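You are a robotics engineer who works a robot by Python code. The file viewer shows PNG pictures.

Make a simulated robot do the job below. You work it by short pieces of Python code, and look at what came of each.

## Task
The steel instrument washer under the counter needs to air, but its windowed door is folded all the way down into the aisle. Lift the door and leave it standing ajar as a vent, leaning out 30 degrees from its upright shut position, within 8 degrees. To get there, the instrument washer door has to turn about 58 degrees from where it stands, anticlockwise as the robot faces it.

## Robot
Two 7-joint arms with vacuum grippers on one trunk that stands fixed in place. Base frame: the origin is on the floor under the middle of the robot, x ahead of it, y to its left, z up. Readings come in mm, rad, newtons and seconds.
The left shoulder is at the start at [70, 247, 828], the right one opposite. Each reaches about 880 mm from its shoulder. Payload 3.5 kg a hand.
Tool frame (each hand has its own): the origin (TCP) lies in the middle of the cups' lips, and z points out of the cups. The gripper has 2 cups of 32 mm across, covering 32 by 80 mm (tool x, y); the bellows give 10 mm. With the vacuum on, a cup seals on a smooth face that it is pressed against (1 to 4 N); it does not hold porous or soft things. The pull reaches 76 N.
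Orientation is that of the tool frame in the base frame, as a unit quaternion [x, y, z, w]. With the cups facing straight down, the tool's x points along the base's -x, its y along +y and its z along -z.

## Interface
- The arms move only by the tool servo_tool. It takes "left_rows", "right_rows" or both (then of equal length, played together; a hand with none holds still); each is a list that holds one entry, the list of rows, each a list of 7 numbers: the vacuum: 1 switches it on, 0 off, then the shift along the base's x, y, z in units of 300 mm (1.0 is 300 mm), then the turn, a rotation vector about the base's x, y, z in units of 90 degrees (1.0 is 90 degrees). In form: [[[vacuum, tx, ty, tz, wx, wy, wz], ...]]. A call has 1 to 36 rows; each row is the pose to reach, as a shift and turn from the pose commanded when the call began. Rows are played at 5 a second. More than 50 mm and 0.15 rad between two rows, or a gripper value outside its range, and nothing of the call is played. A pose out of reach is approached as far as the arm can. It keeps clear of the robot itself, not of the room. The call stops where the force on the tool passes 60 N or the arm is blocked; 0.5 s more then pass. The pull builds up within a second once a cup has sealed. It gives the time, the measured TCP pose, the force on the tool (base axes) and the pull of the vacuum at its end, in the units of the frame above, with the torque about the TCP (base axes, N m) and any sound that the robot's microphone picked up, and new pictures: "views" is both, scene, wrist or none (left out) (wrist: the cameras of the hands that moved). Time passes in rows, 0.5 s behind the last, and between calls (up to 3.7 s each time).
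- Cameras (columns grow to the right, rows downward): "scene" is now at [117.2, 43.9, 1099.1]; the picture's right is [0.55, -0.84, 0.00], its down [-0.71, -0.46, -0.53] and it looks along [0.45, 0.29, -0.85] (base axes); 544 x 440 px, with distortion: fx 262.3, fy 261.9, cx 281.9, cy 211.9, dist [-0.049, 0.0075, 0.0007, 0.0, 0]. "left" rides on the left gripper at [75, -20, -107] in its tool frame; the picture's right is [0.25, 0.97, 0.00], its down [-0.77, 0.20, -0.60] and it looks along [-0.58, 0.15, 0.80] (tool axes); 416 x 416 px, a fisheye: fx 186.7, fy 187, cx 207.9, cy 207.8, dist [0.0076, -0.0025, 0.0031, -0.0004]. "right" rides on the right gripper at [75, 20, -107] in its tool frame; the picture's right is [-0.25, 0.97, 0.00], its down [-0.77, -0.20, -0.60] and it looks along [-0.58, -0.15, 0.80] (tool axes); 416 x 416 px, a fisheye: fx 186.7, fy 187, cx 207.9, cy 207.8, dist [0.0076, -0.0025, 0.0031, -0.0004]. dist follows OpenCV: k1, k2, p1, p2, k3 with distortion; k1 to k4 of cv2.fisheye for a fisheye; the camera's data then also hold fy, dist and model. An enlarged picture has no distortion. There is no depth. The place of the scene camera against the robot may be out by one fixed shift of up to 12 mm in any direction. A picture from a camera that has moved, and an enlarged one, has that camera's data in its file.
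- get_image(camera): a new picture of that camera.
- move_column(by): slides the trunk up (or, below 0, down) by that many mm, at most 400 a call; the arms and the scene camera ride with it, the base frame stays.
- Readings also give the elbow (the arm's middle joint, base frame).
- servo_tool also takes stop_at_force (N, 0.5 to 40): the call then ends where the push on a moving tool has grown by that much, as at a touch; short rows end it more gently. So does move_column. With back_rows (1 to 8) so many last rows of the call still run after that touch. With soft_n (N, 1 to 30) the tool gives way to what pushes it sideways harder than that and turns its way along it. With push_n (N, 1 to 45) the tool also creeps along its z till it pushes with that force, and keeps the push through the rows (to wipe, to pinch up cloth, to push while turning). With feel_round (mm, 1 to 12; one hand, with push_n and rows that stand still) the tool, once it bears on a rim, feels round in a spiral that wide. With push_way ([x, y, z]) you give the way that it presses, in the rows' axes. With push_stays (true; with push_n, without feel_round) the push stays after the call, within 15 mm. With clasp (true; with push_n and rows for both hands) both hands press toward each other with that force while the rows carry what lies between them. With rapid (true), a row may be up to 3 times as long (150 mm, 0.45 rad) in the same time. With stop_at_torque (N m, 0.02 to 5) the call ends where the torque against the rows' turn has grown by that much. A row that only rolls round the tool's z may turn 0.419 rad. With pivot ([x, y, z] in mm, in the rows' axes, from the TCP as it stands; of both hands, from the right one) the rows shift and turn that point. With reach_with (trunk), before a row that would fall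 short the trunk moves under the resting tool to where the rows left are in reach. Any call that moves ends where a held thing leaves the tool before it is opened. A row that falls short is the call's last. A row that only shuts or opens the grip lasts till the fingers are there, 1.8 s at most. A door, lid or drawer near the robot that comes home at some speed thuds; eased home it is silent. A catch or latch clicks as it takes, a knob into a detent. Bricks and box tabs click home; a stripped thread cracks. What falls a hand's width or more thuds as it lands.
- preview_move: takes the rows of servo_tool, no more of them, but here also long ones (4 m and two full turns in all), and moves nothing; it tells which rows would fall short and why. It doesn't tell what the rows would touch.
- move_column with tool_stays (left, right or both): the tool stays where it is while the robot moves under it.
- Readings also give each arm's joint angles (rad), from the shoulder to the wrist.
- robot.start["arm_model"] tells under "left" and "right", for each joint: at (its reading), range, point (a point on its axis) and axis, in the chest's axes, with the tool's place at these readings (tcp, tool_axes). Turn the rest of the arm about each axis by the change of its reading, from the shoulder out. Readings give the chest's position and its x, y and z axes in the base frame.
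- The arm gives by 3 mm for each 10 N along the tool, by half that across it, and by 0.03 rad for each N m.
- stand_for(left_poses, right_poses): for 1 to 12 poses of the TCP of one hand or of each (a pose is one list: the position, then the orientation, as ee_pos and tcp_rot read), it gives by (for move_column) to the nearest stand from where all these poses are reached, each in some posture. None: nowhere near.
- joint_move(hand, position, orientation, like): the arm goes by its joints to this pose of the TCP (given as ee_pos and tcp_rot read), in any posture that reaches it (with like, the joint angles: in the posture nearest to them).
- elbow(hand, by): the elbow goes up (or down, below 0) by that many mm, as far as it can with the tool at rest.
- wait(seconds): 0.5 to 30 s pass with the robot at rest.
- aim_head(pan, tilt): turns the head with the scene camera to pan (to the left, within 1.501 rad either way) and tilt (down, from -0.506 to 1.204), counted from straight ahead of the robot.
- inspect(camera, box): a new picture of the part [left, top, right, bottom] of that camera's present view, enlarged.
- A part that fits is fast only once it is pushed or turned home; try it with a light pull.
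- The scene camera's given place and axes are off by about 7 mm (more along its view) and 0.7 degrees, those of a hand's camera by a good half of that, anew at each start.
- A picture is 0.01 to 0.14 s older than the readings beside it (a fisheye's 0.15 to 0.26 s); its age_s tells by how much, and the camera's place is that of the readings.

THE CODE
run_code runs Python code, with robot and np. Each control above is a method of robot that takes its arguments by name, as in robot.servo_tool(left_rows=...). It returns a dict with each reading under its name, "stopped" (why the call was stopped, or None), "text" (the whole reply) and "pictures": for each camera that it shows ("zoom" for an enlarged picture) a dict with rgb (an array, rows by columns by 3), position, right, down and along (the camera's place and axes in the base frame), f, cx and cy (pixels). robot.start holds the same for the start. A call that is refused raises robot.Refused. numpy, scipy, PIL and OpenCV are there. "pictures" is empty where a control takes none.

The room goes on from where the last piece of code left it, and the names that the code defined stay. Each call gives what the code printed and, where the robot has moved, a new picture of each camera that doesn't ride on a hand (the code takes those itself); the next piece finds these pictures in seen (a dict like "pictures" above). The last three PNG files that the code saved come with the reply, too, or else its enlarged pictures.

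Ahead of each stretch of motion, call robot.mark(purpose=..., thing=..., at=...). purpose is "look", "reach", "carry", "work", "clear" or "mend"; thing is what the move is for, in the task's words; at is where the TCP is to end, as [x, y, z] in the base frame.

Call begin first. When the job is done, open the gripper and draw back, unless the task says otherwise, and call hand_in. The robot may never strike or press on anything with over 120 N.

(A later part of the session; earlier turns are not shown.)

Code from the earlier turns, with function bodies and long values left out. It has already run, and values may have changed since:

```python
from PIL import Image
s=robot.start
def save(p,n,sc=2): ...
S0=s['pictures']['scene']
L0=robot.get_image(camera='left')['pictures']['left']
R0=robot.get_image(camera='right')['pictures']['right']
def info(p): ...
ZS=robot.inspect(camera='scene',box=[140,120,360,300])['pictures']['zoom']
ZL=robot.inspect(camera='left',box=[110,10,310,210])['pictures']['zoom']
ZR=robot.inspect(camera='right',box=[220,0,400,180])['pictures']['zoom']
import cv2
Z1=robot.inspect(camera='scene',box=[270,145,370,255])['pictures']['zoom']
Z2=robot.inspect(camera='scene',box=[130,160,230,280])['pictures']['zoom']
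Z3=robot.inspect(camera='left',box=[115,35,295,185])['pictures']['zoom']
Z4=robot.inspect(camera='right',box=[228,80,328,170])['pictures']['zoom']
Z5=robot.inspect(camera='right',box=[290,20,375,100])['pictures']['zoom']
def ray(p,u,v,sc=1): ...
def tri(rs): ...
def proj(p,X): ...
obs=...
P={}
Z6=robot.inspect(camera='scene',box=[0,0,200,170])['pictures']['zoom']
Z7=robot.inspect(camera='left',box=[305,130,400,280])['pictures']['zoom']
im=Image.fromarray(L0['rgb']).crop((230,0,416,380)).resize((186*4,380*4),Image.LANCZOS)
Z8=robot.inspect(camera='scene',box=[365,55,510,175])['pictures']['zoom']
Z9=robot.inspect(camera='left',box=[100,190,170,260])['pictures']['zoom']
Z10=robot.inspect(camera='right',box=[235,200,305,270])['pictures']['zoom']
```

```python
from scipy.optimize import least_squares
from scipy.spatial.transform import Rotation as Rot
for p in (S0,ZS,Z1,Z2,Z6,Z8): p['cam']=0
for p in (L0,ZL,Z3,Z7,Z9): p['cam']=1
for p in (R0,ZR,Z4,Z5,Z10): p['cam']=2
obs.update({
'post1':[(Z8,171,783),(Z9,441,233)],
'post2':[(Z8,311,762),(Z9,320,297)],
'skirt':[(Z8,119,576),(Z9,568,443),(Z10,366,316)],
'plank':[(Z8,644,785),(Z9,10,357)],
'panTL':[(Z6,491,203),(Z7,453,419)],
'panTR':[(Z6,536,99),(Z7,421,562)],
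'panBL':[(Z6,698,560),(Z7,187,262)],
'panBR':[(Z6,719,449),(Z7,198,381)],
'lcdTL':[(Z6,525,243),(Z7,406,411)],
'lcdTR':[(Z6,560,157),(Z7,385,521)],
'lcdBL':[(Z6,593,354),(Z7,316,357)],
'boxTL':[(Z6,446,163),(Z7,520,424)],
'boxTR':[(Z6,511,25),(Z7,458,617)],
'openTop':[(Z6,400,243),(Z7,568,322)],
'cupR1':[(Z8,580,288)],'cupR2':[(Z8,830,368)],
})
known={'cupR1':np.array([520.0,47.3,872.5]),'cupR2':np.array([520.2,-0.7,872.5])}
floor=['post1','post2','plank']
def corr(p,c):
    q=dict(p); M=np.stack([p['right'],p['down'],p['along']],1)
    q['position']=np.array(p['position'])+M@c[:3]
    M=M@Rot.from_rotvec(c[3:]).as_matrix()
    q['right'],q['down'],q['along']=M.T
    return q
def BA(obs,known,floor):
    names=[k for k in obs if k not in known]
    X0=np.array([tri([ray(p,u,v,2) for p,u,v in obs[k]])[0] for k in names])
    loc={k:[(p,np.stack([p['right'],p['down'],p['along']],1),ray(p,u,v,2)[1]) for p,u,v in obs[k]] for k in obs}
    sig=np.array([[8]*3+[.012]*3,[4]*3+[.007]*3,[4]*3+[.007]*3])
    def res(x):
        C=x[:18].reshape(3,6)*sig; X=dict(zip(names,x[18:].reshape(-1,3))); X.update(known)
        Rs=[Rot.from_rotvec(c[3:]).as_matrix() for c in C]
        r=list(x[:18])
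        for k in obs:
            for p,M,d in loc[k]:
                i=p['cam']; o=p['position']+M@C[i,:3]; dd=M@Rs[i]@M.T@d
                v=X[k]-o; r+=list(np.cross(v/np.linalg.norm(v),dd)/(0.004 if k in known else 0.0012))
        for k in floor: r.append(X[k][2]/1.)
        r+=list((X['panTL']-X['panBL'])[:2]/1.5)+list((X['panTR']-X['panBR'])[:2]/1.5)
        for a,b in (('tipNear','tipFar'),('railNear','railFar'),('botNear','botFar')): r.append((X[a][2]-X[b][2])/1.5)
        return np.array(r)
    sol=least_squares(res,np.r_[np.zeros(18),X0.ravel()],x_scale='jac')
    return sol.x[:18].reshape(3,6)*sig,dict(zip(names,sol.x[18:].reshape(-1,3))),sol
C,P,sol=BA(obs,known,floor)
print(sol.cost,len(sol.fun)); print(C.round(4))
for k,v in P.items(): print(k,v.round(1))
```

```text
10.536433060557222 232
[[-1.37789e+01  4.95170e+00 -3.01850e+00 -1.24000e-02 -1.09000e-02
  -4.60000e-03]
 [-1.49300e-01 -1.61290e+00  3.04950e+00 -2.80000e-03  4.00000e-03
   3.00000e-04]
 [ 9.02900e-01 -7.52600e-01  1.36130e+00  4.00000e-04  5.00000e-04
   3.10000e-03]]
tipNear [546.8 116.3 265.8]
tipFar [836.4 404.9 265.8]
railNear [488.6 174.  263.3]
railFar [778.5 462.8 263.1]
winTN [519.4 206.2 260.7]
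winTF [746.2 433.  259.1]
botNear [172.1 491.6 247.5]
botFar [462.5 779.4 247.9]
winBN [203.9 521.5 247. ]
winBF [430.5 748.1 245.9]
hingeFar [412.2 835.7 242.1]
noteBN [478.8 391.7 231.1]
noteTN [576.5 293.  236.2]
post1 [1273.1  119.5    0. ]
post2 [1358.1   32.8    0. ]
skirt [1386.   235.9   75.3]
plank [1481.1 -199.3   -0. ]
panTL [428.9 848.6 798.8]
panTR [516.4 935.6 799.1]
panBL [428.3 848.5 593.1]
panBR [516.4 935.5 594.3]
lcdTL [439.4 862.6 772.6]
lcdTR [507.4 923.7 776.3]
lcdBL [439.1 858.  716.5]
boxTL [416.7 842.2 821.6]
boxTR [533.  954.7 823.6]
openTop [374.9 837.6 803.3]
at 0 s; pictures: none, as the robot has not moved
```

```python
a=(P['tipFar']-P['tipNear']+P['botFar']-P['botNear']); a[2]=0; a/=np.linalg.norm(a)
d=np.array([a[1],-a[0],0]); ez=np.array([0,0,1.])
W=np.stack([a,d,ez])
print(a,d)
for k,v in P.items(): print(k,(W@v).round(1))
def cray(p,u,v,sc=2): return ray(corr(p,C[p['cam']]),u,v,sc)
def line_dz(os):
    A=[];b=[]
    for p,u,v in os:
        o,r=cray(p,u,v); o=W@o; r=W@r; n=np.array([-r[2],r[1]]);n/=np.linalg.norm(n);A.append(n);b.append(n@o[1:])
    return np.linalg.lstsq(np.array(A),np.array(b),rcond=None)[0].round(1)
print('counter low edge',line_dz([(Z6,157,187),(Z6,198,131),(Z7,545,831),(Z7,831,466)]))
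print('counter top edge',line_dz([(Z6,115,138),(Z6,172,60),(Z7,655,831),(Z7,831,625)]))
print('washer top edge',line_dz([(Z6,341,163),(Z6,440,2),(Z7,521,672),(Z7,831,38)]))
print('washer trim low edge',line_dz([(Z6,410,200),(Z6,503,18),(Z7,469,628),(Z7,556,374)]))
for n_,v in (('Lsh',[70,247,828]),('Lel',s['left_elbow']),('Ltcp',s['left_ee_pos']),('Rtcp',s['right_ee_pos']),('Rel',s['right_elbow']),('cam',S0['position'])): print(n_,(W@np.array(v)).round(0))
```

```text
[0.70924973 0.70495732 0.        ] [ 0.70495732 -0.70924973  0.        ]
tipNear [469.8 303.  265.8]
tipFar [878.7 302.4 265.8]
railNear [469.3 221.  263.3]
railFar [878.4 220.6 263.1]
winTN [513.7 219.9 260.7]
winTF [834.5 218.9 259.1]
botNear [ 468.6 -227.3  247.5]
botFar [ 877.4 -226.7  247.9]
winBN [ 512.2 -226.1  247. ]
winBF [ 832.7 -227.2  245.9]
hingeFar [ 881.5 -302.2  242.1]
noteBN [615.7  59.7 231.1]
noteTN [615.4 198.5 236.2]
post1 [987.2 812.7   0. ]
post2 [986.4 934.2   0. ]
skirt [1149.3  809.8   75.3]
plank [ 910.  1185.4   -0. ]
panTL [ 902.5 -299.5  798.8]
panTR [1025.9 -299.5  799.1]
panBL [ 901.9 -299.9  593.1]
panBR [1025.8 -299.5  594.3]
lcdTL [ 919.8 -302.1  772.6]
lcdTR [1011.  -297.4  776.3]
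lcdBL [ 916.3 -299.   716.5]
boxTL [ 889.2 -303.6  821.6]
boxTR [1051.1 -301.4  823.6]
openTop [ 856.4 -329.8  803.3]
counter low edge [-262.7  922.1]
counter top edge [-182.4  979.9]
washer top edge [-322.2  843.4]
washer trim low edge [-309.   823.5]
Lsh [ 224. -126.  828.]
Lel [ 314.  -73. 1171.]
Ltcp [634. -26. 929.]
Rtcp [385. 350. 872.]
Rel [  80.  301. 1114.]
cam [ 114.   51. 1099.]
at 0 s; pictures: none, as the robot has not moved
```

```python
Z11=robot.inspect(camera='left',box=[295,275,375,355])['pictures']['zoom']; info(Z11); save(Z11,'z11.png',2); Z11['cam']=1
Z12=robot.inspect(camera='scene',box=[0,0,100,80])['pictures']['zoom']; info(Z12); save(Z12,'z12.png',2); Z12['cam']=0
save(ZL,'zl.png',3)
```

```text
{'position': [357.3, 446.0, 1039.7], 'right': [-0.2552, 0.9669, 0.0005], 'down': [0.7702, 0.2029, 0.6048], 'along': [0.5846, 0.1547, -0.7965], 'f': 239.3, 'cx': -97.4, 'cy': -97.4, 'age_s': 0.158} (416, 416, 3)
{'position': [117.2, 43.9, 1099.1], 'right': [0.5461, -0.8377, 0.0001], 'down': [-0.7085, -0.4619, -0.5335], 'along': [0.447, 0.2913, -0.8458], 'f': 1241.4, 'cx': 1435.7, 'cy': 1086.2, 'age_s': 0.104} (442, 544, 3)
at 0 s; pictures: z11.png, z12.png, zl.png
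```

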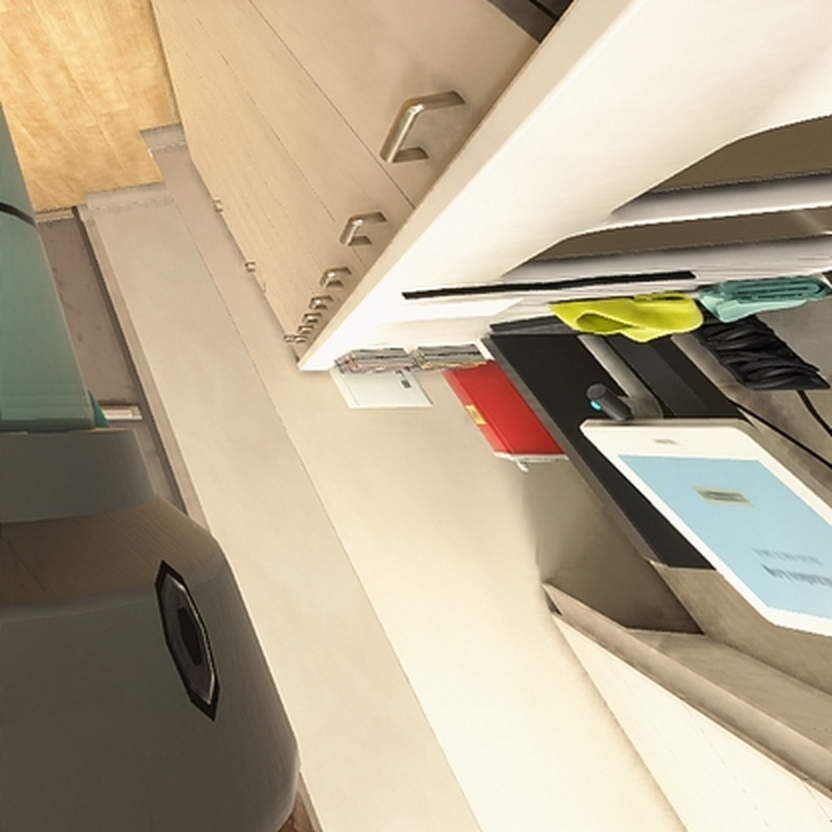

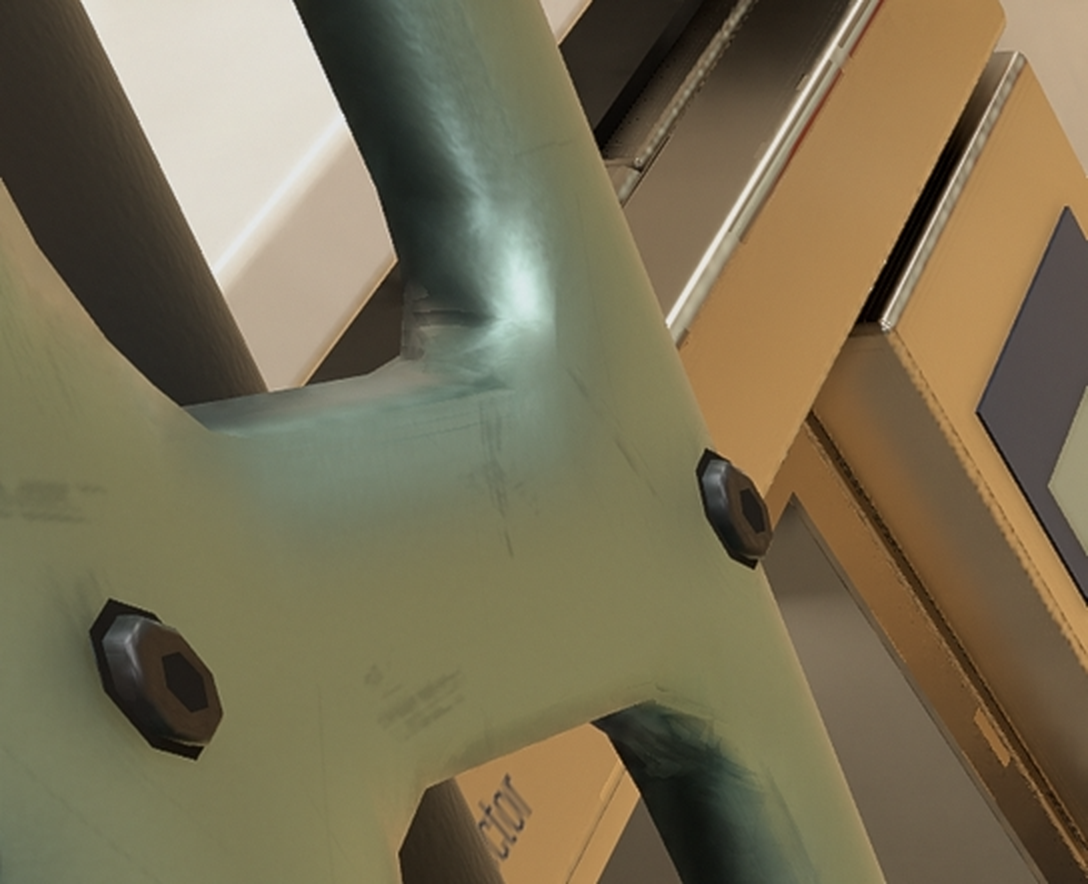

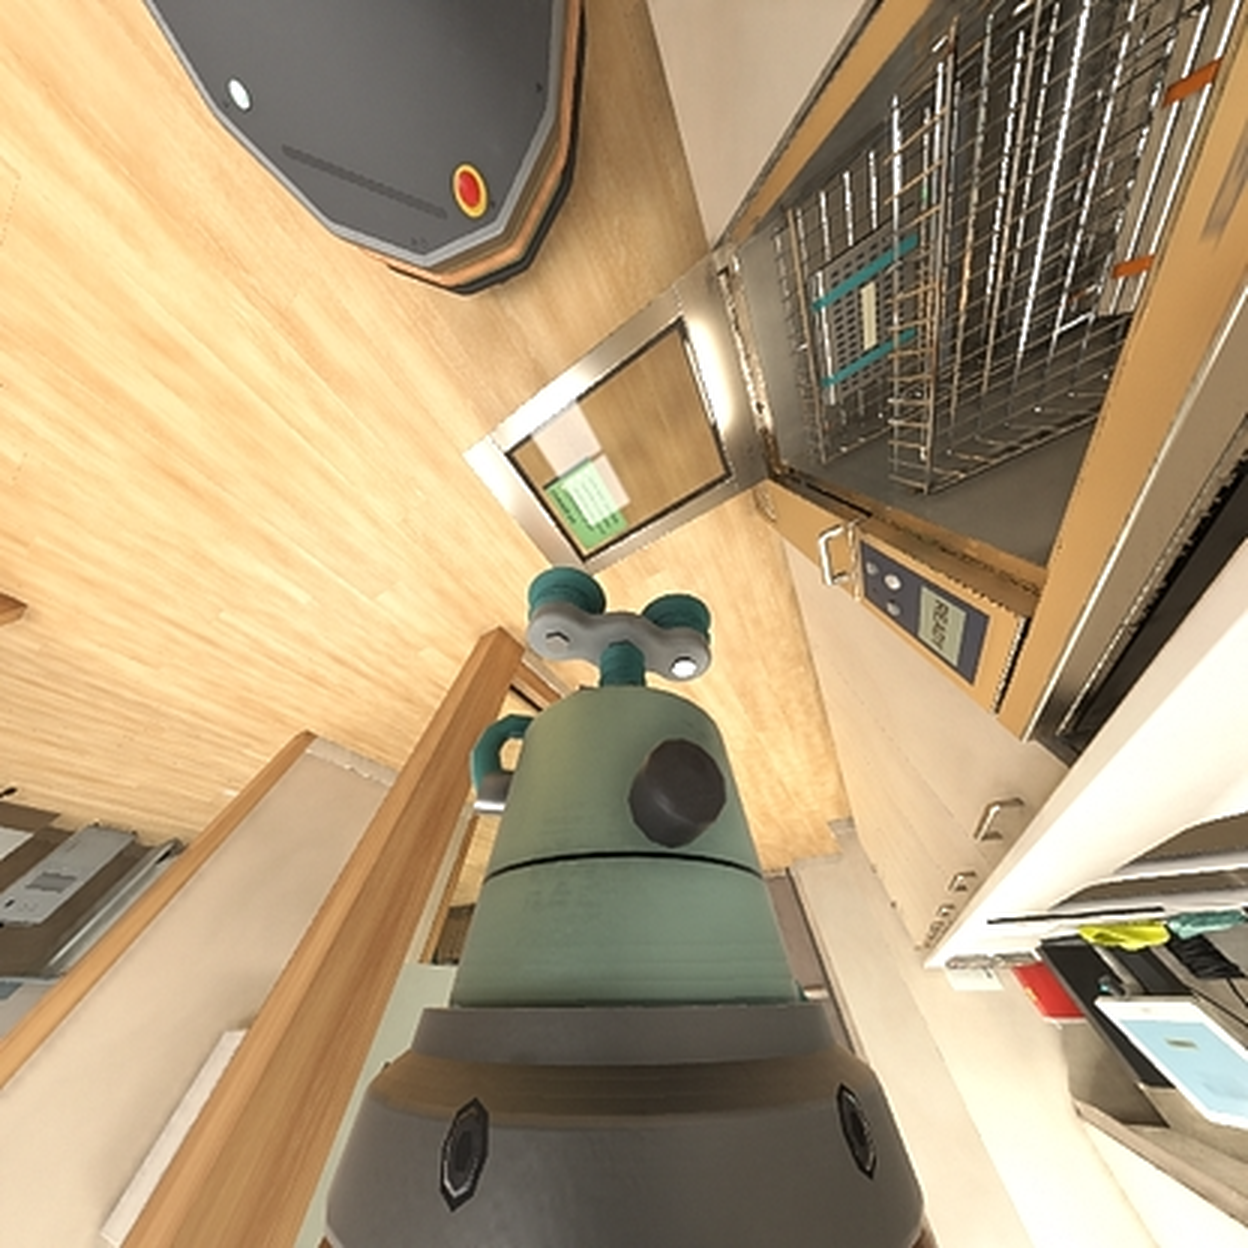

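```python
AM=s['arm_model']
def fk(q,hand='left',cz=827.5):
    m=AM[hand]; R=np.eye(3); t=np.zeros(3); pts=[];axs=[]
    for i in range(7):
        p=np.array(m['point'][i]); ax=np.array(m['axis'][i]); ax=ax/np.linalg.norm(ax)
        pts.append(R@p+t); axs.append(R@ax)
        Ri=Rot.from_rotvec(ax*(q[i]-m['at'][i])).as_matrix()
        t=t+R@(p-Ri@p); R=R@Ri
    off=np.array([1,0.4,cz])
    return np.array(pts)+off,np.array(axs),R@np.array(m['tcp'])+t+off,R@np.array(m['tool_axes']).T
H=np.array([-305.,215.])
def door_pose(th,aa,rad=566,yaw=0):
    # th: door elevation above level (deg)
    t=np.radians(th); r=np.cos(t)*d+np.sin(t)*ez; n=-np.sin(t)*d+np.cos(t)*ez
    X=aa*a+H[0]*d+H[1]*ez+rad*r+30*n
    R=np.stack([-r,a,-n],1)@Rot.from_rotvec([0,0,np.radians(yaw)]).as_matrix()
    return X,R
print(door_pose(2,600)[0],np.linalg.det(door_pose(2,600)[1]))
def ik(X,R,q0,hand='left',cz=827.5):
    rg=np.array(AM[hand]['range'])
    def f(q):
        _,_,x,r=fk(q,hand,cz); return np.r_[x-X,300*Rot.from_matrix(r@R.T).as_rotvec(),0.3*(q-q0)]
    so=least_squares(f,np.clip(q0,rg[:,0]+1e-3,rg[:,1]-1e-3),bounds=(rg[:,0],rg[:,1]),max_nfev=60)
    return so.x,np.linalg.norm(so.fun[:6])
rng=np.random.default_rng(0); rg=np.array(AM['left']['range'])
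for aa in (560,674):
  for cz in (600,720,827):
    for th in (2,59):
        X,R=door_pose(th,aa); out=[]
        for i in range(10):
            q,e=ik(X,R,rng.uniform(rg[:,0],rg[:,1]) if i else np.array(AM['left']['at']),cz=cz)
            if e<1:
                p=fk(q,cz=cz)[0]@W.T; out.append((p[3,1],q.round(2).tolist(),p[3].round().tolist(),p[4].round().tolist(),p[5].round().tolist()))
        print('a',aa,'cz',cz,'th',th,len(out))
        out.sort()
        for o in ([out[0],out[len(out)//2],out[-1]] if out else []): print('   ',*o[1:])
```

```text
[608.56255323 238.84733272 264.73483994] 1.0
a 560 cz 600 th 2 6
    [1.52, 0.52, 1.41, 1.42, 1.35, 0.02, -1.45] [561.0, -3.0, 580.0] [561.0, 250.0, 532.0] [560.0, 253.0, 455.0]
    [2.02, 0.14, 0.31, 1.59, 0.35, -0.41, -0.92] [489.0, 80.0, 729.0] [535.0, 232.0, 525.0] [560.0, 253.0, 455.0]
    [2.02, -0.29, -0.33, 1.58, -0.48, -0.39, -0.47] [390.0, 168.0, 723.0] [547.0, 224.0, 526.0] [560.0, 253.0, 455.0]
a 560 cz 600 th 59 3
    [1.65, 1.64, 2.57, 2.0, 1.44, -0.73, -1.55] [469.0, -386.0, 625.0] [508.0, -252.0, 842.0] [560.0, -202.0, 814.0]
    [1.77, 1.63, 2.46, 1.99, 1.47, -0.72, -1.55] [472.0, -384.0, 624.0] [509.0, -252.0, 843.0] [560.0, -202.0, 814.0]
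    [1.77, 1.63, 2.46, 1.99, 1.47, -0.72, -1.55] [472.0, -384.0, 624.0] [509.0, -252.0, 843.0] [560.0, -202.0, 814.0]
a 560 cz 720 th 2 5
    [1.01, 0.42, 2.04, 1.09, 1.47, 0.54, -1.85] [516.0, -3.0, 551.0] [598.0, 240.0, 521.0] [560.0, 253.0, 455.0]
    [1.26, 0.45, 1.47, 1.19, 1.21, 0.17, -1.64] [541.0, 8.0, 616.0] [573.0, 249.0, 531.0] [560.0, 253.0, 455.0]
    [1.72, -0.26, -0.34, 1.37, -0.41, -0.3, -0.44] [415.0, 178.0, 741.0] [550.0, 230.0, 528.0] [560.0, 253.0, 455.0]
a 560 cz 720 th 59 4
    [1.54, 1.98, 2.11, 2.23, 0.85, -0.67, -1.59] [379.0, -448.0, 740.0] [512.0, -254.0, 846.0] [560.0, -202.0, 814.0]
    [0.33, 2.57, 2.16, 2.24, -0.57, -0.7, -1.35] [324.0, -331.0, 996.0] [511.0, -259.0, 835.0] [560.0, -202.0, 814.0]
    [2.97, 0.36, -1.22, 2.21, -1.3, -0.61, -1.25] [379.0, -186.0, 1038.0] [518.0, -264.0, 834.0] [560.0, -202.0, 814.0]
a 560 cz 827 th 2 5
    [1.0, 0.31, 1.71, 0.78, 1.1, 0.32, -2.01] [491.0, 27.0, 641.0] [582.0, 240.0, 528.0] [560.0, 253.0, 455.0]
    [1.44, -0.12, -0.16, 1.05, -0.17, -0.35, -0.59] [445.0, 147.0, 750.0] [545.0, 228.0, 527.0] [560.0, 253.0, 455.0]
    [1.3, -0.33, -0.8, 0.96, -0.71, -0.18, -0.05] [390.0, 172.0, 714.0] [559.0, 236.0, 530.0] [560.0, 253.0, 455.0]
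a 560 cz 827 th 59 6
    [-0.98, 1.1, -1.74, 2.26, 1.05, -0.48, -1.85] [380.0, -438.0, 747.0] [525.0, -256.0, 858.0] [560.0, -202.0, 814.0]
    [2.8, 0.57, -1.14, 2.26, -1.18, -0.46, -1.58] [455.0, -203.0, 1091.0] [525.0, -261.0, 849.0] [560.0, -202.0, 814.0]
    [2.57, 0.5, -1.22, 2.25, -1.47, -0.42, -1.55] [485.0, -142.0, 1073.0] [528.0, -263.0, 850.0] [560.0, -202.0, 814.0]
a 674 cz 600 th 2 5
    [1.53, 0.42, 1.34, 0.87, 1.33, -0.14, -1.89] [548.0, 28.0, 581.0] [663.0, 254.0, 532.0] [674.0, 253.0, 455.0]
    [1.91, 0.07, -0.05, 1.2, -0.07, -0.68, -0.83] [490.0, 99.0, 689.0] [638.0, 218.0, 514.0] [674.0, 253.0, 455.0]
    [1.86, -0.07, -0.4, 1.16, -0.54, -0.63, -0.49] [464.0, 131.0, 673.0] [652.0, 211.0, 516.0] [674.0, 253.0, 455.0]
a 674 cz 600 th 59 3
    [-0.13, 1.71, -2.2, 1.52, 1.47, -0.73, -1.96] [491.0, -354.0, 671.0] [626.0, -241.0, 860.0] [674.0, -202.0, 814.0]
    [0.02, 2.54, 2.31, 1.59, -1.14, -0.88, -0.69] [391.0, -270.0, 882.0] [636.0, -268.0, 799.0] [674.0, -202.0, 814.0]
    [0.02, 2.54, 2.31, 1.59, -1.14, -0.88, -0.69] [392.0, -270.0, 883.0] [636.0, -268.0, 800.0] [674.0, -202.0, 814.0]
a 674 cz 720 th 2 6
    [1.49, 0.25, 0.65, 0.81, 0.71, -0.52, -1.51] [521.0, 69.0, 668.0] [635.0, 248.0, 522.0] [674.0, 253.0, 455.0]
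    [1.56, -0.02, -0.35, 0.89, -0.46, -0.59, -0.49] [481.0, 123.0, 687.0] [654.0, 212.0, 518.0] [674.0, 253.0, 455.0]
    [1.47, -0.08, -0.71, 0.76, -0.83, -0.47, -0.14] [468.0, 131.0, 660.0] [669.0, 216.0, 523.0] [674.0, 253.0, 455.0]
a 674 cz 720 th 59 5
    [1.98, 1.69, 1.73, 1.76, 1.23, -0.65, -1.96] [468.0, -389.0, 720.0] [630.0, -246.0, 861.0] [674.0, -202.0, 814.0]
    [-0.49, 1.45, -1.98, 1.73, 1.36, -0.6, -2.0] [479.0, -377.0, 701.0] [634.0, -248.0, 862.0] [674.0, -202.0, 814.0]
    [2.97, 0.63, -0.95, 1.77, -1.14, -0.68, -1.03] [434.0, -243.0, 986.0] [632.0, -267.0, 823.0] [674.0, -202.0, 814.0]
a 674 cz 827 th 2 0
a 674 cz 827 th 59 5
    [0.95, 1.87, 2.09, 1.88, 0.46, -0.69, -1.86] [431.0, -412.0, 886.0] [627.0, -246.0, 856.0] [674.0, -202.0, 814.0]
    [-0.91, 1.33, -1.91, 1.82, 1.04, -0.57, -2.07] [447.0, -403.0, 785.0] [637.0, -248.0, 864.0] [674.0, -202.0, 814.0]
    [2.71, 0.73, -0.93, 1.81, -1.17, -0.53, -1.26] [491.0, -223.0, 1046.0] [637.0, -266.0, 838.0] [674.0, -202.0, 814.0]
at 0 s; pictures: none, as the robot has not moved
```

```python
def family(X,R,cz,n=24):
    out=[]
    for i in range(n):
        q0=rng.uniform(rg[:,0],rg[:,1]); q0[0]=rng.uniform(0,2.9); q0[1]=rng.uniform(-.4,1.2); q0[2]=rng.uniform(-1.6,1.2); q0[6]=-1.5
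        q,e=ik(X,R,q0,cz=cz)
        if e<1:
            p=fk(q,cz=cz)[0]@W.T; out.append((p[3,1],q.round(2).tolist(),p[3].round().tolist(),p[4].round().tolist(),p[5].round().tolist()))
    out.sort(); return out
for aa in (560,650):
  for cz in (950,1050,1150,1250):
    X,R=door_pose(60,aa,575); out=family(X,R,cz)
    print('a',aa,'cz',cz,len(out))
    for o in (out[::max(1,len(out)//4)]+out[-1:]): print('   ',*o[1:])
```

```text
a 560 cz 950 20
    [1.7, 2.03, 1.2, 2.2, 0.53, -0.41, -2.09] [367.0, -453.0, 921.0] [533.0, -262.0, 872.0] [560.0, -208.0, 823.0]
    [2.24, 2.16, 1.01, 2.18, 0.95, -0.37, -2.17] [352.0, -437.0, 826.0] [537.0, -263.0, 873.0] [560.0, -208.0, 823.0]
    [2.7, 0.91, -0.98, 2.18, -0.96, -0.37, -1.82] [506.0, -266.0, 1122.0] [533.0, -267.0, 865.0] [560.0, -208.0, 823.0]
    [2.25, 0.71, -0.99, 2.15, -1.47, -0.27, -1.76] [551.0, -158.0, 1095.0] [540.0, -271.0, 864.0] [560.0, -208.0, 823.0]
    [2.25, 0.71, -0.99, 2.15, -1.47, -0.27, -1.76] [551.0, -158.0, 1095.0] [540.0, -271.0, 864.0] [560.0, -208.0, 823.0]
a 560 cz 1050 22
    [1.7, 1.89, 0.8, 2.04, 0.21, -0.39, -2.25] [407.0, -432.0, 1017.0] [537.0, -261.0, 875.0] [560.0, -208.0, 823.0]
    [2.6, 1.24, -0.77, 2.03, -0.7, -0.34, -1.99] [516.0, -322.0, 1120.0] [536.0, -266.0, 869.0] [560.0, -208.0, 823.0]
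    [2.14, 1.02, -0.65, 1.99, -1.12, -0.25, -1.88] [557.0, -239.0, 1121.0] [542.0, -270.0, 866.0] [560.0, -208.0, 823.0]
    [1.94, 0.88, -0.67, 1.97, -1.38, -0.17, -1.83] [574.0, -183.0, 1105.0] [547.0, -273.0, 864.0] [560.0, -208.0, 823.0]
    [1.88, 0.83, -0.69, 1.96, -1.47, -0.14, -1.81] [578.0, -165.0, 1096.0] [550.0, -273.0, 864.0] [560.0, -208.0, 823.0]
    [1.88, 0.83, -0.69, 1.96, -1.47, -0.14, -1.81] [578.0, -165.0, 1096.0] [550.0, -273.0, 864.0] [560.0, -208.0, 823.0]
a 560 cz 1150 17
    [2.31, 1.86, 0.01, 1.81, 0.08, -0.43, -2.38] [429.0, -406.0, 1059.0] [537.0, -257.0, 879.0] [560.0, -208.0, 823.0]
    [2.82, 1.64, -0.77, 1.8, -0.32, -0.42, -2.2] [480.0, -372.0, 1100.0] [535.0, -260.0, 875.0] [560.0, -208.0, 823.0]
    [1.62, 1.31, 0.07, 1.77, -0.8, -0.33, -2.0] [535.0, -302.0, 1124.0] [537.0, -267.0, 869.0] [560.0, -208.0, 823.0]
    [1.58, 1.09, -0.15, 1.72, -1.14, -0.21, -1.87] [563.0, -238.0, 1120.0] [545.0, -272.0, 865.0] [560.0, -208.0, 823.0]
    [1.46, 0.87, -0.34, 1.66, -1.47, -0.03, -1.77] [576.0, -169.0, 1097.0] [558.0, -275.0, 862.0] [560.0, -208.0, 823.0]
    [1.46, 0.87, -0.34, 1.66, -1.47, -0.03, -1.77] [576.0, -169.0, 1097.0] [558.0, -275.0, 862.0] [560.0, -208.0, 823.0]
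a 560 cz 1250 19
    [2.96, 1.94, -0.82, 1.49, -0.13, -0.53, -2.38] [450.0, -360.0, 1100.0] [533.0, -252.0, 881.0] [560.0, -208.0, 823.0]
    [0.62, 1.23, 1.12, 1.44, -0.7, -0.43, -2.04] [508.0, -305.0, 1124.0] [531.0, -262.0, 871.0] [560.0, -208.0, 823.0]
    [0.95, 1.08, 0.5, 1.37, -1.06, -0.27, -1.83] [535.0, -251.0, 1122.0] [540.0, -270.0, 865.0] [560.0, -208.0, 823.0]
    [1.01, 0.99, 0.29, 1.33, -1.21, -0.17, -1.74] [542.0, -223.0, 1116.0] [547.0, -273.0, 863.0] [560.0, -208.0, 823.0]
    [1.02, 0.94, 0.19, 1.31, -1.29, -0.11, -1.7] [545.0, -209.0, 1112.0] [551.0, -274.0, 863.0] [560.0, -208.0, 823.0]
    [1.03, 0.81, -0.04, 1.24, -1.47, 0.06, -1.61] [545.0, -172.0, 1097.0] [565.0, -275.0, 862.0] [560.0, -208.0, 823.0]
a 650 cz 950 22
    [1.86, 1.86, 1.11, 1.88, 0.59, -0.55, -2.13] [423.0, -422.0, 915.0] [616.0, -255.0, 875.0] [650.0, -208.0, 823.0]
    [1.0, 1.82, 1.68, 1.9, 0.19, -0.59, -1.98] [439.0, -410.0, 985.0] [610.0, -255.0, 870.0] [650.0, -208.0, 823.0]
    [2.37, 0.84, -0.83, 1.81, -1.27, -0.36, -1.48] [543.0, -206.0, 1093.0] [622.0, -272.0, 857.0] [650.0, -208.0, 823.0]
    [2.24, 0.77, -0.87, 1.79, -1.44, -0.29, -1.43] [554.0, -172.0, 1083.0] [628.0, -274.0, 858.0] [650.0, -208.0, 823.0]
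    [2.21, 0.76, -0.88, 1.78, -1.47, -0.27, -1.43] [556.0, -166.0, 1080.0] [629.0, -274.0, 858.0] [650.0, -208.0, 823.0]
    [2.21, 0.76, -0.88, 1.78, -1.47, -0.27, -1.43] [556.0, -166.0, 1080.0] [629.0, -274.0, 858.0] [650.0, -208.0, 823.0]
a 650 cz 1050 23
    [-1.07, 1.36, -2.57, 1.75, 0.31, -0.56, -2.22] [446.0, -402.0, 1000.0] [617.0, -253.0, 878.0] [650.0, -208.0, 823.0]
    [1.39, 1.68, 1.06, 1.76, 0.04, -0.57, -2.1] [467.0, -389.0, 1037.0] [614.0, -254.0, 874.0] [650.0, -208.0, 823.0]
    [2.56, 1.33, -0.52, 1.74, -0.54, -0.53, -1.84] [515.0, -331.0, 1094.0] [612.0, -261.0, 866.0] [650.0, -208.0, 823.0]
    [2.05, 1.02, -0.51, 1.66, -1.16, -0.33, -1.58] [563.0, -228.0, 1107.0] [625.0, -272.0, 860.0] [650.0, -208.0, 823.0]
    [1.85, 0.85, -0.62, 1.59, -1.47, -0.16, -1.48] [578.0, -168.0, 1088.0] [637.0, -275.0, 860.0] [650.0, -208.0, 823.0]
    [1.85, 0.85, -0.62, 1.59, -1.47, -0.16, -1.48] [578.0, -168.0, 1088.0] [637.0, -275.0, 860.0] [650.0, -208.0, 823.0]
a 650 cz 1150 19
    [2.81, 1.82, -0.34, 1.52, 0.18, -0.6, -2.33] [463.0, -372.0, 1047.0] [618.0, -248.0, 881.0] [650.0, -208.0, 823.0]
    [1.44, 1.31, 0.41, 1.47, -0.72, -0.51, -1.81] [536.0, -298.0, 1108.0] [613.0, -262.0, 865.0] [650.0, -208.0, 823.0]
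    [1.51, 1.13, 0.05, 1.4, -1.06, -0.37, -1.62] [559.0, -247.0, 1110.0] [622.0, -270.0, 860.0] [650.0, -208.0, 823.0]
    [1.49, 1.06, -0.05, 1.37, -1.19, -0.3, -1.55] [566.0, -225.0, 1106.0] [627.0, -273.0, 860.0] [650.0, -208.0, 823.0]
    [1.43, 0.9, -0.26, 1.3, -1.43, -0.11, -1.44] [574.0, -181.0, 1091.0] [642.0, -275.0, 861.0] [650.0, -208.0, 823.0]
    [1.42, 0.88, -0.29, 1.29, -1.47, -0.07, -1.42] [574.0, -173.0, 1087.0] [645.0, -276.0, 861.0] [650.0, -208.0, 823.0]
a 650 cz 1250 17
    [0.25, 1.18, 1.93, 1.18, -0.19, -0.72, -2.2] [486.0, -315.0, 1094.0] [609.0, -244.0, 878.0] [650.0, -208.0, 823.0]
    [0.81, 1.06, 0.79, 1.0, -1.0, -0.5, -1.6] [525.0, -250.0, 1100.0] [613.0, -267.0, 858.0] [650.0, -208.0, 823.0]
    [0.87, 0.97, 0.5, 0.91, -1.2, -0.35, -1.43] [530.0, -225.0, 1092.0] [624.0, -273.0, 856.0] [650.0, -208.0, 823.0]
    [0.9, 0.88, 0.23, 0.8, -1.37, -0.14, -1.28] [531.0, -201.0, 1080.0] [639.0, -276.0, 859.0] [650.0, -208.0, 823.0]
    [0.66, 0.08, -1.4, 1.18, -0.16, 1.95, 0.69] [416.0, -17.0, 967.0] [604.0, -155.0, 857.0] [650.0, -208.0, 823.0]
    [0.66, 0.08, -1.4, 1.18, -0.16, 1.95, 0.69] [416.0, -17.0, 967.0] [604.0, -155.0, 857.0] [650.0, -208.0, 823.0]
at 0 s; pictures: none, as the robot has not moved
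```

```python
def ikc(X,R,q0,hand='left',cz=827.5,w=3.):
    rg=np.array(AM[hand]['range']); mid=rg.mean(1); half=(rg[:,1]-rg[:,0])/2
    def f(q):
        _,_,x,r=fk(q,hand,cz); return np.r_[x-X,300*Rot.from_matrix(r@R.T).as_rotvec(),w*((q-mid)/half)**3,0.5*(q-q0)]
    so=least_squares(f,np.clip(q0,rg[:,0]+1e-3,rg[:,1]-1e-3),bounds=(rg[:,0],rg[:,1]),max_nfev=60)
    return so.x,np.linalg.norm(so.fun[:6])
for aa in (540,650):
  for cz in (720,827,1000,1150,1250):
    print('a',aa,'cz',cz)
    for th in (2,20,30,40,50,60):
        X,R=door_pose(th,aa,575); q,e=ikc(X,R,np.array([0.9,-0.1,-1.3,1.2,-.3,th/32,0.3]),cz=cz)
        p=fk(q,cz=cz)[0]@W.T
        if e<30: print('   ',th,round(e,1),q.round(2).tolist(),p[3].round().tolist(),p[4].round().tolist())
# door thickness
o,r=cray(Z1,683,772); t=(469.5-o@a)/(r@a); print('lower edge',W@(o+t*r))
o,r=cray(Z1,686,746); t=(469.5-o@a)/(r@a); print('upper edge',W@(o+t*r))
```

```text
a 540 cz 720
    2 0.0 [1.7, 0.15, 0.46, 1.39, 0.46, -0.27, -1.02] [506.0, 96.0, 737.0] [523.0, 249.0, 529.0]
    20 0.0 [2.23, 0.4, 0.29, 1.96, 0.19, -0.08, -1.01] [516.0, -19.0, 900.0] [534.0, 130.0, 690.0]
    30 0.0 [2.53, 0.18, -0.23, 2.16, -0.45, -0.07, -0.98] [434.0, -15.0, 989.0] [535.0, 42.0, 759.0]
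a 540 cz 827
    2 0.0 [1.41, 0.09, 0.43, 1.06, 0.4, -0.29, -1.08] [484.0, 107.0, 742.0] [521.0, 249.0, 529.0]
    20 0.0 [1.96, 0.3, 0.2, 1.82, 0.0, 0.05, -1.02] [527.0, 37.0, 930.0] [543.0, 135.0, 692.0]
    30 0.0 [2.23, 0.28, -0.13, 2.08, -0.4, 0.13, -1.1] [502.0, 5.0, 1012.0] [549.0, 48.0, 762.0]
a 540 cz 1000
    20 0.0 [1.49, 0.22, 0.2, 1.38, -0.12, 0.08, -1.03] [520.0, 69.0, 940.0] [545.0, 137.0, 692.0]
    30 0.0 [1.72, 0.3, -0.04, 1.75, -0.47, 0.27, -1.16] [541.0, 41.0, 1019.0] [559.0, 53.0, 762.0]
    40 0.1 [0.29, -0.39, -2.43, 2.01, -0.58, 1.97, 1.14] [226.0, 42.0, 683.0] [475.0, 36.0, 749.0]
a 540 cz 1150
    20 0.1 [0.92, 0.06, -0.02, 0.52, -0.31, -0.15, -0.73] [428.0, 46.0, 910.0] [532.0, 125.0, 688.0]
    30 0.0 [1.25, 0.07, -0.27, 1.21, -0.65, 0.34, -0.82] [482.0, 82.0, 1011.0] [559.0, 62.0, 765.0]
    40 0.1 [0.54, -0.4, -1.96, 1.51, -1.1, 1.59, 0.21] [277.0, 86.0, 865.0] [524.0, 53.0, 801.0]
    50 0.1 [0.54, -0.4, -1.72, 1.81, -0.4, 1.99, 0.69] [273.0, 79.0, 860.0] [495.0, -44.0, 818.0]
a 540 cz 1250
    30 0.1 [0.83, 0.05, -0.54, 0.5, -0.6, 0.28, -0.34] [421.0, 23.0, 989.0] [547.0, 63.0, 768.0]
    40 0.0 [1.02, 0.05, -0.63, 1.06, -1.01, 0.7, -0.74] [456.0, 52.0, 1042.0] [574.0, -16.0, 822.0]
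    50 0.1 [0.56, -0.28, -1.6, 1.42, -0.71, 1.77, 0.26] [310.0, 56.0, 953.0] [521.0, -45.0, 844.0]
    60 27.0 [0.65, -0.16, -1.22, 1.51, 0.0, 2.01, 0.66] [354.0, 41.0, 960.0] [500.0, -135.0, 841.0]
a 650 cz 720
    2 0.0 [1.63, 0.07, 0.05, 1.02, 0.03, -0.59, -0.87] [494.0, 111.0, 710.0] [617.0, 232.0, 519.0]
    20 0.0 [2.16, 0.24, -0.07, 1.61, -0.24, -0.34, -0.94] [503.0, 27.0, 887.0] [629.0, 121.0, 682.0]
    30 0.0 [2.37, 0.2, -0.39, 1.79, -0.65, -0.28, -0.92] [470.0, 2.0, 949.0] [633.0, 34.0, 751.0]
    40 0.0 [2.55, 0.26, -0.63, 1.89, -0.92, -0.33, -1.0] [452.0, -54.0, 988.0] [629.0, -64.0, 801.0]
a 650 cz 827
    2 0.1 [1.23, 0.04, -0.05, 0.49, -0.11, -0.72, -0.73] [467.0, 94.0, 679.0] [616.0, 222.0, 512.0]
    20 0.0 [1.89, 0.24, -0.05, 1.47, -0.28, -0.23, -0.95] [526.0, 52.0, 908.0] [636.0, 125.0, 686.0]
    30 0.0 [2.13, 0.28, -0.29, 1.72, -0.59, -0.13, -1.01] [517.0, 14.0, 981.0] [642.0, 40.0, 757.0]
a 650 cz 1000
    20 0.2 [1.35, 0.09, -0.34, 0.9, -0.59, -0.12, -0.58] [495.0, 85.0, 894.0] [645.0, 127.0, 688.0]
    30 0.0 [0.52, -0.21, -2.21, 1.39, 0.54, 1.59, 2.07] [325.0, 46.0, 702.0] [582.0, 51.0, 673.0]
    40 0.0 [0.65, -0.29, -2.0, 1.69, 0.07, 1.9, 1.45] [329.0, 86.0, 730.0] [577.0, 17.0, 740.0]
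a 650 cz 1150
    30 0.1 [0.99, 0.05, -1.04, 0.57, -0.84, 0.49, -0.02] [461.0, 46.0, 942.0] [651.0, 80.0, 771.0]
    40 0.1 [0.79, -0.13, -1.77, 1.09, -1.05, 1.4, 0.18] [396.0, 69.0, 902.0] [636.0, 43.0, 812.0]
    50 0.0 [0.76, -0.16, -1.47, 1.47, 0.29, 1.89, 1.22] [379.0, 65.0, 888.0] [581.0, -69.0, 801.0]
a 650 cz 1250
    40 0.0 [0.82, 0.11, -1.26, 0.54, -0.74, 0.92, 0.14] [452.0, 2.0, 1004.0] [641.0, 11.0, 829.0]
    50 0.0 [0.72, 0.05, -1.57, 0.93, -0.91, 1.55, 0.1] [426.0, 5.0, 983.0] [642.0, -56.0, 857.0]
    60 0.0 [0.68, 0.08, -1.32, 1.18, 0.04, 1.95, 0.83] [420.0, -14.0, 970.0] [597.0, -159.0, 851.0]
lower edge [469.5        306.80211544 237.11384661]
upper edge [469.5        303.00586927 265.54367566]
at 0 s; pictures: none, as the robot has not moved
```

```python
def out_pose(th,aa,rad=566,yaw=0,gap=0):
    t=np.radians(th); r=np.cos(t)*d+np.sin(t)*ez; n=-np.sin(t)*d+np.cos(t)*ez
    X=aa*a+H[0]*d+H[1]*ez+rad*r+(1-gap)*n
    R=np.stack([r,a,n],1)@Rot.from_rotvec([0,0,np.radians(yaw)]).as_matrix()
    return X,R
print(np.linalg.det(out_pose(40,500)[1]))
for cz in (560,620,680,740):
    print('cz',cz)
    for aa,rad in ((520,566),(545,460)):
      q=np.array([1.3,0,0,1,0,0,0.])
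      for th in (35,45,60):
        X,R=out_pose(th,aa,rad); q,e=ikc(X,R,q,'right',cz)
        p=fk(q,'right',cz)[0]@W.T
        print('  R',aa,rad,th,round(e,1),q.round(2).tolist(),p[3].round().tolist(),p[4].round().tolist())
    q=np.array([1.6,0,0,1,0,-.5,-.9])
    for th in (2,20,35,45):
        X,R=door_pose(th,650); q,e=ikc(X,R,q,'left',cz)
        p=fk(q,'left',cz)[0]@W.T
        print('  L',th,round(e,1),q.round(2).tolist(),p[3].round().tolist(),p[4].round().tolist())
```

```text
1.0
cz 560
  R 520 566 35 0.6 [0.98, -0.4, 2.17, 0.73, 0.08, -1.45, 1.4] [186.0, 303.0, 397.0] [443.0, 284.0, 385.0]
  R 520 566 45 0.1 [1.13, -0.4, 1.99, 0.9, -0.23, -1.19, 1.67] [201.0, 314.0, 435.0] [448.0, 244.0, 456.0]
  R 520 566 60 28.0 [1.47, -0.4, 1.79, 1.08, -0.34, -0.8, 1.84] [219.0, 329.0, 535.0] [435.0, 194.0, 574.0]
  R 545 460 35 48.2 [0.85, -0.4, 2.0, 0.83, 0.0, -1.32, 1.33] [169.0, 282.0, 361.0] [419.0, 224.0, 336.0]
  R 545 460 45 44.5 [1.01, -0.4, 1.87, 0.96, -0.14, -1.1, 1.46] [188.0, 299.0, 398.0] [427.0, 203.0, 400.0]
  R 545 460 60 66.9 [1.31, -0.4, 1.7, 1.15, -0.25, -0.75, 1.62] [213.0, 322.0, 482.0] [422.0, 172.0, 499.0]
  L 2 0.0 [1.98, 0.26, 0.4, 1.31, 0.54, -0.61, -1.2] [515.0, 51.0, 673.0] [608.0, 235.0, 518.0]
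  L 20 0.0 [2.34, 0.68, 0.66, 1.62, 0.77, -0.52, -1.37] [533.0, -115.0, 743.0] [612.0, 121.0, 676.0]
  L 35 0.0 [2.55, 1.04, 0.92, 1.71, 1.06, -0.55, -1.54] [524.0, -244.0, 717.0] [609.0, -7.0, 773.0]
  L 45 0.0 [2.66, 1.23, 1.09, 1.69, 1.27, -0.62, -1.67] [512.0, -301.0, 683.0] [605.0, -102.0, 819.0]
cz 620
  R 520 566 35 9.0 [0.94, -0.4, 2.12, 0.62, 0.13, -1.56, 1.3] [181.0, 296.0, 445.0] [435.0, 286.0, 399.0]
  R 520 566 45 0.7 [1.05, -0.4, 2.0, 0.83, -0.03, -1.29, 1.45] [193.0, 306.0, 473.0] [445.0, 250.0, 473.0]
  R 520 566 60 24.1 [1.34, -0.4, 1.77, 1.08, -0.26, -0.87, 1.69] [215.0, 324.0, 555.0] [435.0, 193.0, 583.0]
  R 545 460 35 58.1 [0.81, -0.4, 1.96, 0.74, 0.05, -1.41, 1.23] [162.0, 275.0, 409.0] [410.0, 226.0, 354.0]
  R 545 460 45 49.0 [0.93, -0.4, 1.85, 0.89, -0.06, -1.19, 1.33] [178.0, 289.0, 437.0] [421.0, 205.0, 415.0]
  R 545 460 60 65.9 [1.19, -0.4, 1.68, 1.11, -0.17, -0.82, 1.48] [204.0, 314.0, 505.0] [419.0, 170.0, 510.0]
  L 2 0.0 [1.85, 0.25, 0.4, 1.24, 0.5, -0.55, -1.2] [522.0, 63.0, 689.0] [612.0, 236.0, 520.0]
  L 20 0.0 [2.23, 0.7, 0.66, 1.64, 0.7, -0.41, -1.37] [548.0, -108.0, 774.0] [620.0, 122.0, 680.0]
  L 35 0.0 [2.41, 1.12, 0.96, 1.79, 1.01, -0.43, -1.55] [537.0, -251.0, 742.0] [617.0, -9.0, 777.0]
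  L 45 0.0 [2.47, 1.34, 1.21, 1.8, 1.23, -0.51, -1.67] [520.0, -313.0, 699.0] [612.0, -106.0, 821.0]
cz 680
  R 520 566 35 23.1 [0.89, -0.4, 2.05, 0.53, 0.11, -1.65, 1.26] [175.0, 289.0, 492.0] [421.0, 285.0, 414.0]
  R 520 566 45 6.3 [0.99, -0.4, 1.96, 0.74, 0.04, -1.39, 1.33] [186.0, 298.0, 515.0] [439.0, 253.0, 487.0]
  R 520 566 60 22.4 [1.23, -0.4, 1.75, 1.05, -0.18, -0.94, 1.55] [208.0, 318.0, 580.0] [433.0, 192.0, 593.0]
  R 545 460 35 73.2 [0.77, -0.4, 1.92, 0.64, 0.07, -1.5, 1.17] [155.0, 267.0, 459.0] [396.0, 226.0, 375.0]
  R 545 460 45 57.7 [0.87, -0.4, 1.82, 0.8, -0.01, -1.28, 1.23] [170.0, 280.0, 481.0] [412.0, 206.0, 432.0]
  R 545 460 60 67.3 [1.08, -0.4, 1.66, 1.06, -0.1, -0.9, 1.35] [194.0, 304.0, 534.0] [414.0, 169.0, 523.0]
  L 2 0.0 [1.71, 0.23, 0.4, 1.12, 0.46, -0.52, -1.21] [522.0, 74.0, 699.0] [614.0, 237.0, 521.0]
  L 20 0.0 [2.11, 0.69, 0.63, 1.63, 0.6, -0.33, -1.37] [559.0, -95.0, 806.0] [626.0, 122.0, 683.0]
  L 35 0.0 [2.28, 1.17, 0.98, 1.84, 0.93, -0.33, -1.57] [546.0, -255.0, 773.0] [625.0, -10.0, 780.0]
  L 45 0.0 [2.28, 1.42, 1.29, 1.88, 1.14, -0.42, -1.69] [519.0, -325.0, 726.0] [618.0, -108.0, 824.0]
cz 740
  R 520 566 35 42.4 [0.84, -0.4, 1.99, 0.44, 0.08, -1.73, 1.24] [167.0, 280.0, 538.0] [403.0, 283.0, 432.0]
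  R 520 566 45 16.9 [0.93, -0.4, 1.9, 0.66, 0.06, -1.48, 1.25] [179.0, 290.0, 559.0] [428.0, 254.0, 501.0]
  R 520 566 60 23.2 [1.13, -0.4, 1.72, 1.0, -0.1, -1.01, 1.42] [200.0, 309.0, 609.0] [429.0, 192.0, 604.0]
  R 545 460 35 93.2 [0.72, -0.4, 1.87, 0.55, 0.06, -1.56, 1.13] [148.0, 259.0, 508.0] [379.0, 226.0, 398.0]
  R 545 460 45 71.0 [0.82, -0.4, 1.77, 0.71, 0.02, -1.35, 1.16] [161.0, 271.0, 527.0] [399.0, 207.0, 452.0]
  R 545 460 60 71.9 [0.99, -0.4, 1.63, 0.99, -0.04, -0.97, 1.24] [184.0, 293.0, 569.0] [407.0, 168.0, 537.0]
  L 2 0.0 [1.55, 0.19, 0.39, 0.96, 0.41, -0.53, -1.21] [514.0, 84.0, 703.0] [613.0, 237.0, 521.0]
  L 20 0.0 [2.0, 0.65, 0.56, 1.6, 0.47, -0.27, -1.36] [565.0, -74.0, 839.0] [630.0, 122.0, 684.0]
  L 35 0.0 [2.15, 1.19, 0.95, 1.86, 0.82, -0.24, -1.61] [552.0, -254.0, 810.0] [631.0, -10.0, 782.0]
  L 45 0.0 [2.11, 1.48, 1.29, 1.93, 1.01, -0.35, -1.73] [515.0, -335.0, 765.0] [624.0, -109.0, 825.0]
at 0 s; pictures: none, as the robot has not moved
```

```python
def push_pose(th,aa=497,rad=550,lean=20,gap=0,flip=1):
    t=np.radians(th); r=np.cos(t)*d+np.sin(t)*ez; n=-np.sin(t)*d+np.cos(t)*ez; l=np.radians(lean)
    z=np.cos(l)*n+np.sin(l)*a; y=flip*r; x=np.cross(y,z)
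    X=aa*a+H[0]*d+H[1]*ez+rad*r+(1-16*np.sin(l))*n-gap*z
    return X,np.stack([x,y,z],1)
for cz in (740,827):
  for lean in (10,20,30):
    for flip in (1,-1):
      q=np.array([1.3,-.3,1.5,1,0,-1,0.])
      for th in (40,45,60):
        X,R=push_pose(th,505,lean=lean,flip=flip,gap=30 if th<50 else 0); q,e=ikc(X,R,q,'right',cz)
        p=fk(q,'right',cz)[0]@W.T
        print(cz,lean,flip,th,round(e,1),q.round(2).tolist(),p[3].round().tolist(),p[4].round().tolist(),'camx',(W@R[:,0]).round(1))
def row(X,R,X0,R0,v=0): return [v]+list(map(float,(X-X0)/300))+list(map(float,Rot.from_matrix(R@R0.T).as_rotvec()/(np.pi/2)))
XL,RL=np.array(s['left_ee_pos']),Rot.from_quat(s['left_tcp_rot']).as_matrix()
XR,RR=np.array(s['right_ee_pos']),Rot.from_quat(s['right_tcp_rot']).as_matrix()
rows=[row(*door_pose(th,610),XL,RL) for th in (10,2,10,20,30,40,45)]
pv=robot.preview_move(left_rows=[rows]); print(pv)
```

```text
740 10 1 40 0.2 [0.8, -0.36, 1.94, 0.56, 0.01, -1.54, -0.31] [155.0, 284.0, 522.0] [393.0, 268.0, 424.0] camx [-1.  -0.1  0.1]
740 10 1 45 0.1 [0.82, -0.29, 1.84, 0.82, -0.14, -1.31, -0.19] [147.0, 307.0, 519.0] [391.0, 253.0, 455.0] camx [-1.  -0.1  0.1]
740 10 1 60 0.1 [1.1, -0.37, 1.62, 1.1, -0.26, -0.8, -0.09] [192.0, 315.0, 596.0] [408.0, 174.0, 580.0] camx [-1.  -0.2  0.1]
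740 10 -1 40 0.2 [0.84, -0.38, 1.98, 0.51, 0.33, -1.56, 2.55] [164.0, 287.0, 535.0] [403.0, 283.0, 437.0] camx [ 1.   0.1 -0.1]
740 10 -1 45 0.1 [0.84, -0.32, 2.02, 0.76, 0.46, -1.32, 2.46] [155.0, 306.0, 529.0] [406.0, 278.0, 477.0] camx [ 1.   0.1 -0.1]
740 10 -1 60 0.1 [0.96, -0.4, 1.92, 1.1, 0.29, -0.8, 2.65] [183.0, 296.0, 567.0] [414.0, 185.0, 597.0] camx [ 1.   0.2 -0.1]
740 20 1 40 0.1 [0.71, -0.21, 1.82, 0.89, -0.35, -1.19, -0.03] [114.0, 313.0, 486.0] [352.0, 255.0, 407.0] camx [-0.9 -0.2  0.3]
740 20 1 45 0.0 [0.82, -0.17, 1.67, 1.05, -0.47, -0.99, 0.02] [122.0, 338.0, 505.0] [354.0, 245.0, 441.0] camx [-0.9 -0.2  0.2]
740 20 1 60 0.0 [1.12, -0.3, 1.55, 1.28, -0.35, -0.52, -0.07] [184.0, 339.0, 594.0] [381.0, 174.0, 577.0] camx [-0.9 -0.3  0.2]
740 20 -1 40 0.0 [0.68, -0.24, 2.14, 0.87, 0.49, -1.19, 2.45] [116.0, 308.0, 486.0] [367.0, 292.0, 430.0] camx [ 0.9  0.2 -0.3]
740 20 -1 45 0.0 [0.69, -0.21, 2.08, 1.07, 0.36, -1.0, 2.56] [110.0, 317.0, 484.0] [364.0, 273.0, 465.0] camx [ 0.9  0.2 -0.2]
740 20 -1 60 0.0 [0.89, -0.33, 1.91, 1.29, 0.2, -0.53, 2.69] [164.0, 307.0, 542.0] [384.0, 181.0, 589.0] camx [ 0.9  0.3 -0.2]
740 30 1 40 0.0 [0.74, -0.1, 1.64, 1.11, -0.58, -0.86, 0.09] [93.0, 345.0, 481.0] [319.0, 249.0, 403.0] camx [-0.9 -0.3  0.4]
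740 30 1 45 0.0 [0.85, -0.08, 1.55, 1.26, -0.58, -0.68, 0.04] [107.0, 369.0, 506.0] [323.0, 242.0, 443.0] camx [-0.9 -0.4  0.4]
740 30 1 60 0.0 [1.12, -0.26, 1.52, 1.43, -0.39, -0.24, -0.09] [177.0, 353.0, 592.0] [356.0, 168.0, 579.0] camx [-0.9 -0.4  0.2]
740 30 -1 40 0.0 [0.85, -0.16, 1.35, 0.97, -1.03, -0.73, -2.71] [121.0, 343.0, 505.0] [325.0, 244.0, 383.0] camx [ 0.9  0.3 -0.4]
740 30 -1 45 0.0 [1.01, -0.15, 1.22, 1.15, -1.01, -0.52, -2.81] [139.0, 371.0, 545.0] [330.0, 243.0, 427.0] camx [ 0.9  0.4 -0.4]
740 30 -1 60 0.1 [1.41, -0.34, 1.14, 1.36, -0.84, -0.08, -2.9] [206.0, 349.0, 674.0] [366.0, 173.0, 572.0] camx [ 0.9  0.4 -0.2]
827 10 1 40 32.0 [0.75, -0.4, 1.88, 0.35, 0.03, -1.68, -0.4] [152.0, 263.0, 600.0] [367.0, 267.0, 459.0] camx [-1.  -0.1  0.1]
827 10 1 45 11.8 [0.78, -0.4, 1.83, 0.46, 0.04, -1.56, -0.42] [157.0, 268.0, 608.0] [385.0, 253.0, 488.0] camx [-1.  -0.1  0.1]
827 10 1 60 0.2 [0.94, -0.4, 1.63, 0.93, -0.1, -0.98, -0.31] [177.0, 287.0, 642.0] [404.0, 171.0, 598.0] camx [-1.  -0.2  0.1]
827 10 -1 40 32.0 [0.75, -0.4, 1.88, 0.35, 0.04, -1.68, 2.74] [152.0, 263.0, 600.0] [367.0, 267.0, 459.0] camx [ 1.   0.1 -0.1]
827 10 -1 45 11.8 [0.78, -0.4, 1.83, 0.46, 0.05, -1.56, 2.71] [157.0, 268.0, 608.0] [385.0, 254.0, 488.0] camx [ 1.   0.1 -0.1]
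827 10 -1 60 0.5 [0.92, -0.4, 1.72, 0.94, 0.07, -0.98, 2.7] [175.0, 285.0, 638.0] [407.0, 176.0, 605.0] camx [ 1.   0.2 -0.1]
827 20 1 40 3.5 [0.71, -0.4, 1.93, 0.35, 0.03, -1.57, -0.4] [146.0, 258.0, 593.0] [359.0, 260.0, 448.0] camx [-0.9 -0.2  0.3]
827 20 1 45 0.1 [0.7, -0.28, 1.82, 0.73, -0.12, -1.29, -0.3] [123.0, 291.0, 575.0] [355.0, 246.0, 473.0] camx [-0.9 -0.2  0.2]
827 20 1 60 0.1 [0.93, -0.31, 1.57, 1.13, -0.24, -0.7, -0.25] [163.0, 311.0, 629.0] [374.0, 169.0, 591.0] camx [-0.9 -0.3  0.2]
827 20 -1 40 3.5 [0.71, -0.4, 1.93, 0.35, 0.06, -1.57, 2.72] [147.0, 259.0, 594.0] [360.0, 261.0, 449.0] camx [ 0.9  0.2 -0.3]
827 20 -1 45 0.1 [0.71, -0.29, 1.98, 0.69, 0.38, -1.29, 2.43] [130.0, 292.0, 582.0] [369.0, 268.0, 489.0] camx [ 0.9  0.2 -0.2]
827 20 -1 60 0.1 [0.79, -0.33, 1.86, 1.13, 0.24, -0.7, 2.54] [148.0, 290.0, 602.0] [381.0, 179.0, 603.0] camx [ 0.9  0.3 -0.2]
827 30 1 40 0.1 [0.6, -0.22, 1.84, 0.77, -0.28, -1.19, -0.16] [93.0, 290.0, 548.0] [319.0, 245.0, 433.0] camx [-0.9 -0.3  0.4]
827 30 1 45 0.0 [0.68, -0.16, 1.66, 0.98, -0.44, -0.96, -0.09] [94.0, 319.0, 558.0] [318.0, 232.0, 463.0] camx [-0.9 -0.4  0.4]
827 30 1 60 0.0 [0.92, -0.26, 1.52, 1.29, -0.32, -0.43, -0.25] [152.0, 327.0, 621.0] [348.0, 162.0, 590.0] camx [-0.9 -0.4  0.2]
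827 30 -1 40 0.2 [0.61, -0.31, 1.69, 0.57, -0.8, -1.23, -2.86] [112.0, 262.0, 559.0] [321.0, 220.0, 414.0] camx [ 0.9  0.3 -0.4]
827 30 -1 45 0.1 [0.76, -0.25, 1.35, 0.79, -1.0, -0.86, -2.78] [121.0, 303.0, 577.0] [322.0, 220.0, 438.0] camx [ 0.9  0.4 -0.4]
827 30 -1 60 0.1 [1.19, -0.36, 1.06, 1.19, -0.89, -0.24, -2.97] [194.0, 326.0, 694.0] [357.0, 166.0, 575.0] camx [ 0.9  0.4 -0.2]
{'stopped': None, 'text': 'every row is in reach', 'every row is in reach': '', 'pictures': {}}
at 0 s; pictures: scene
```

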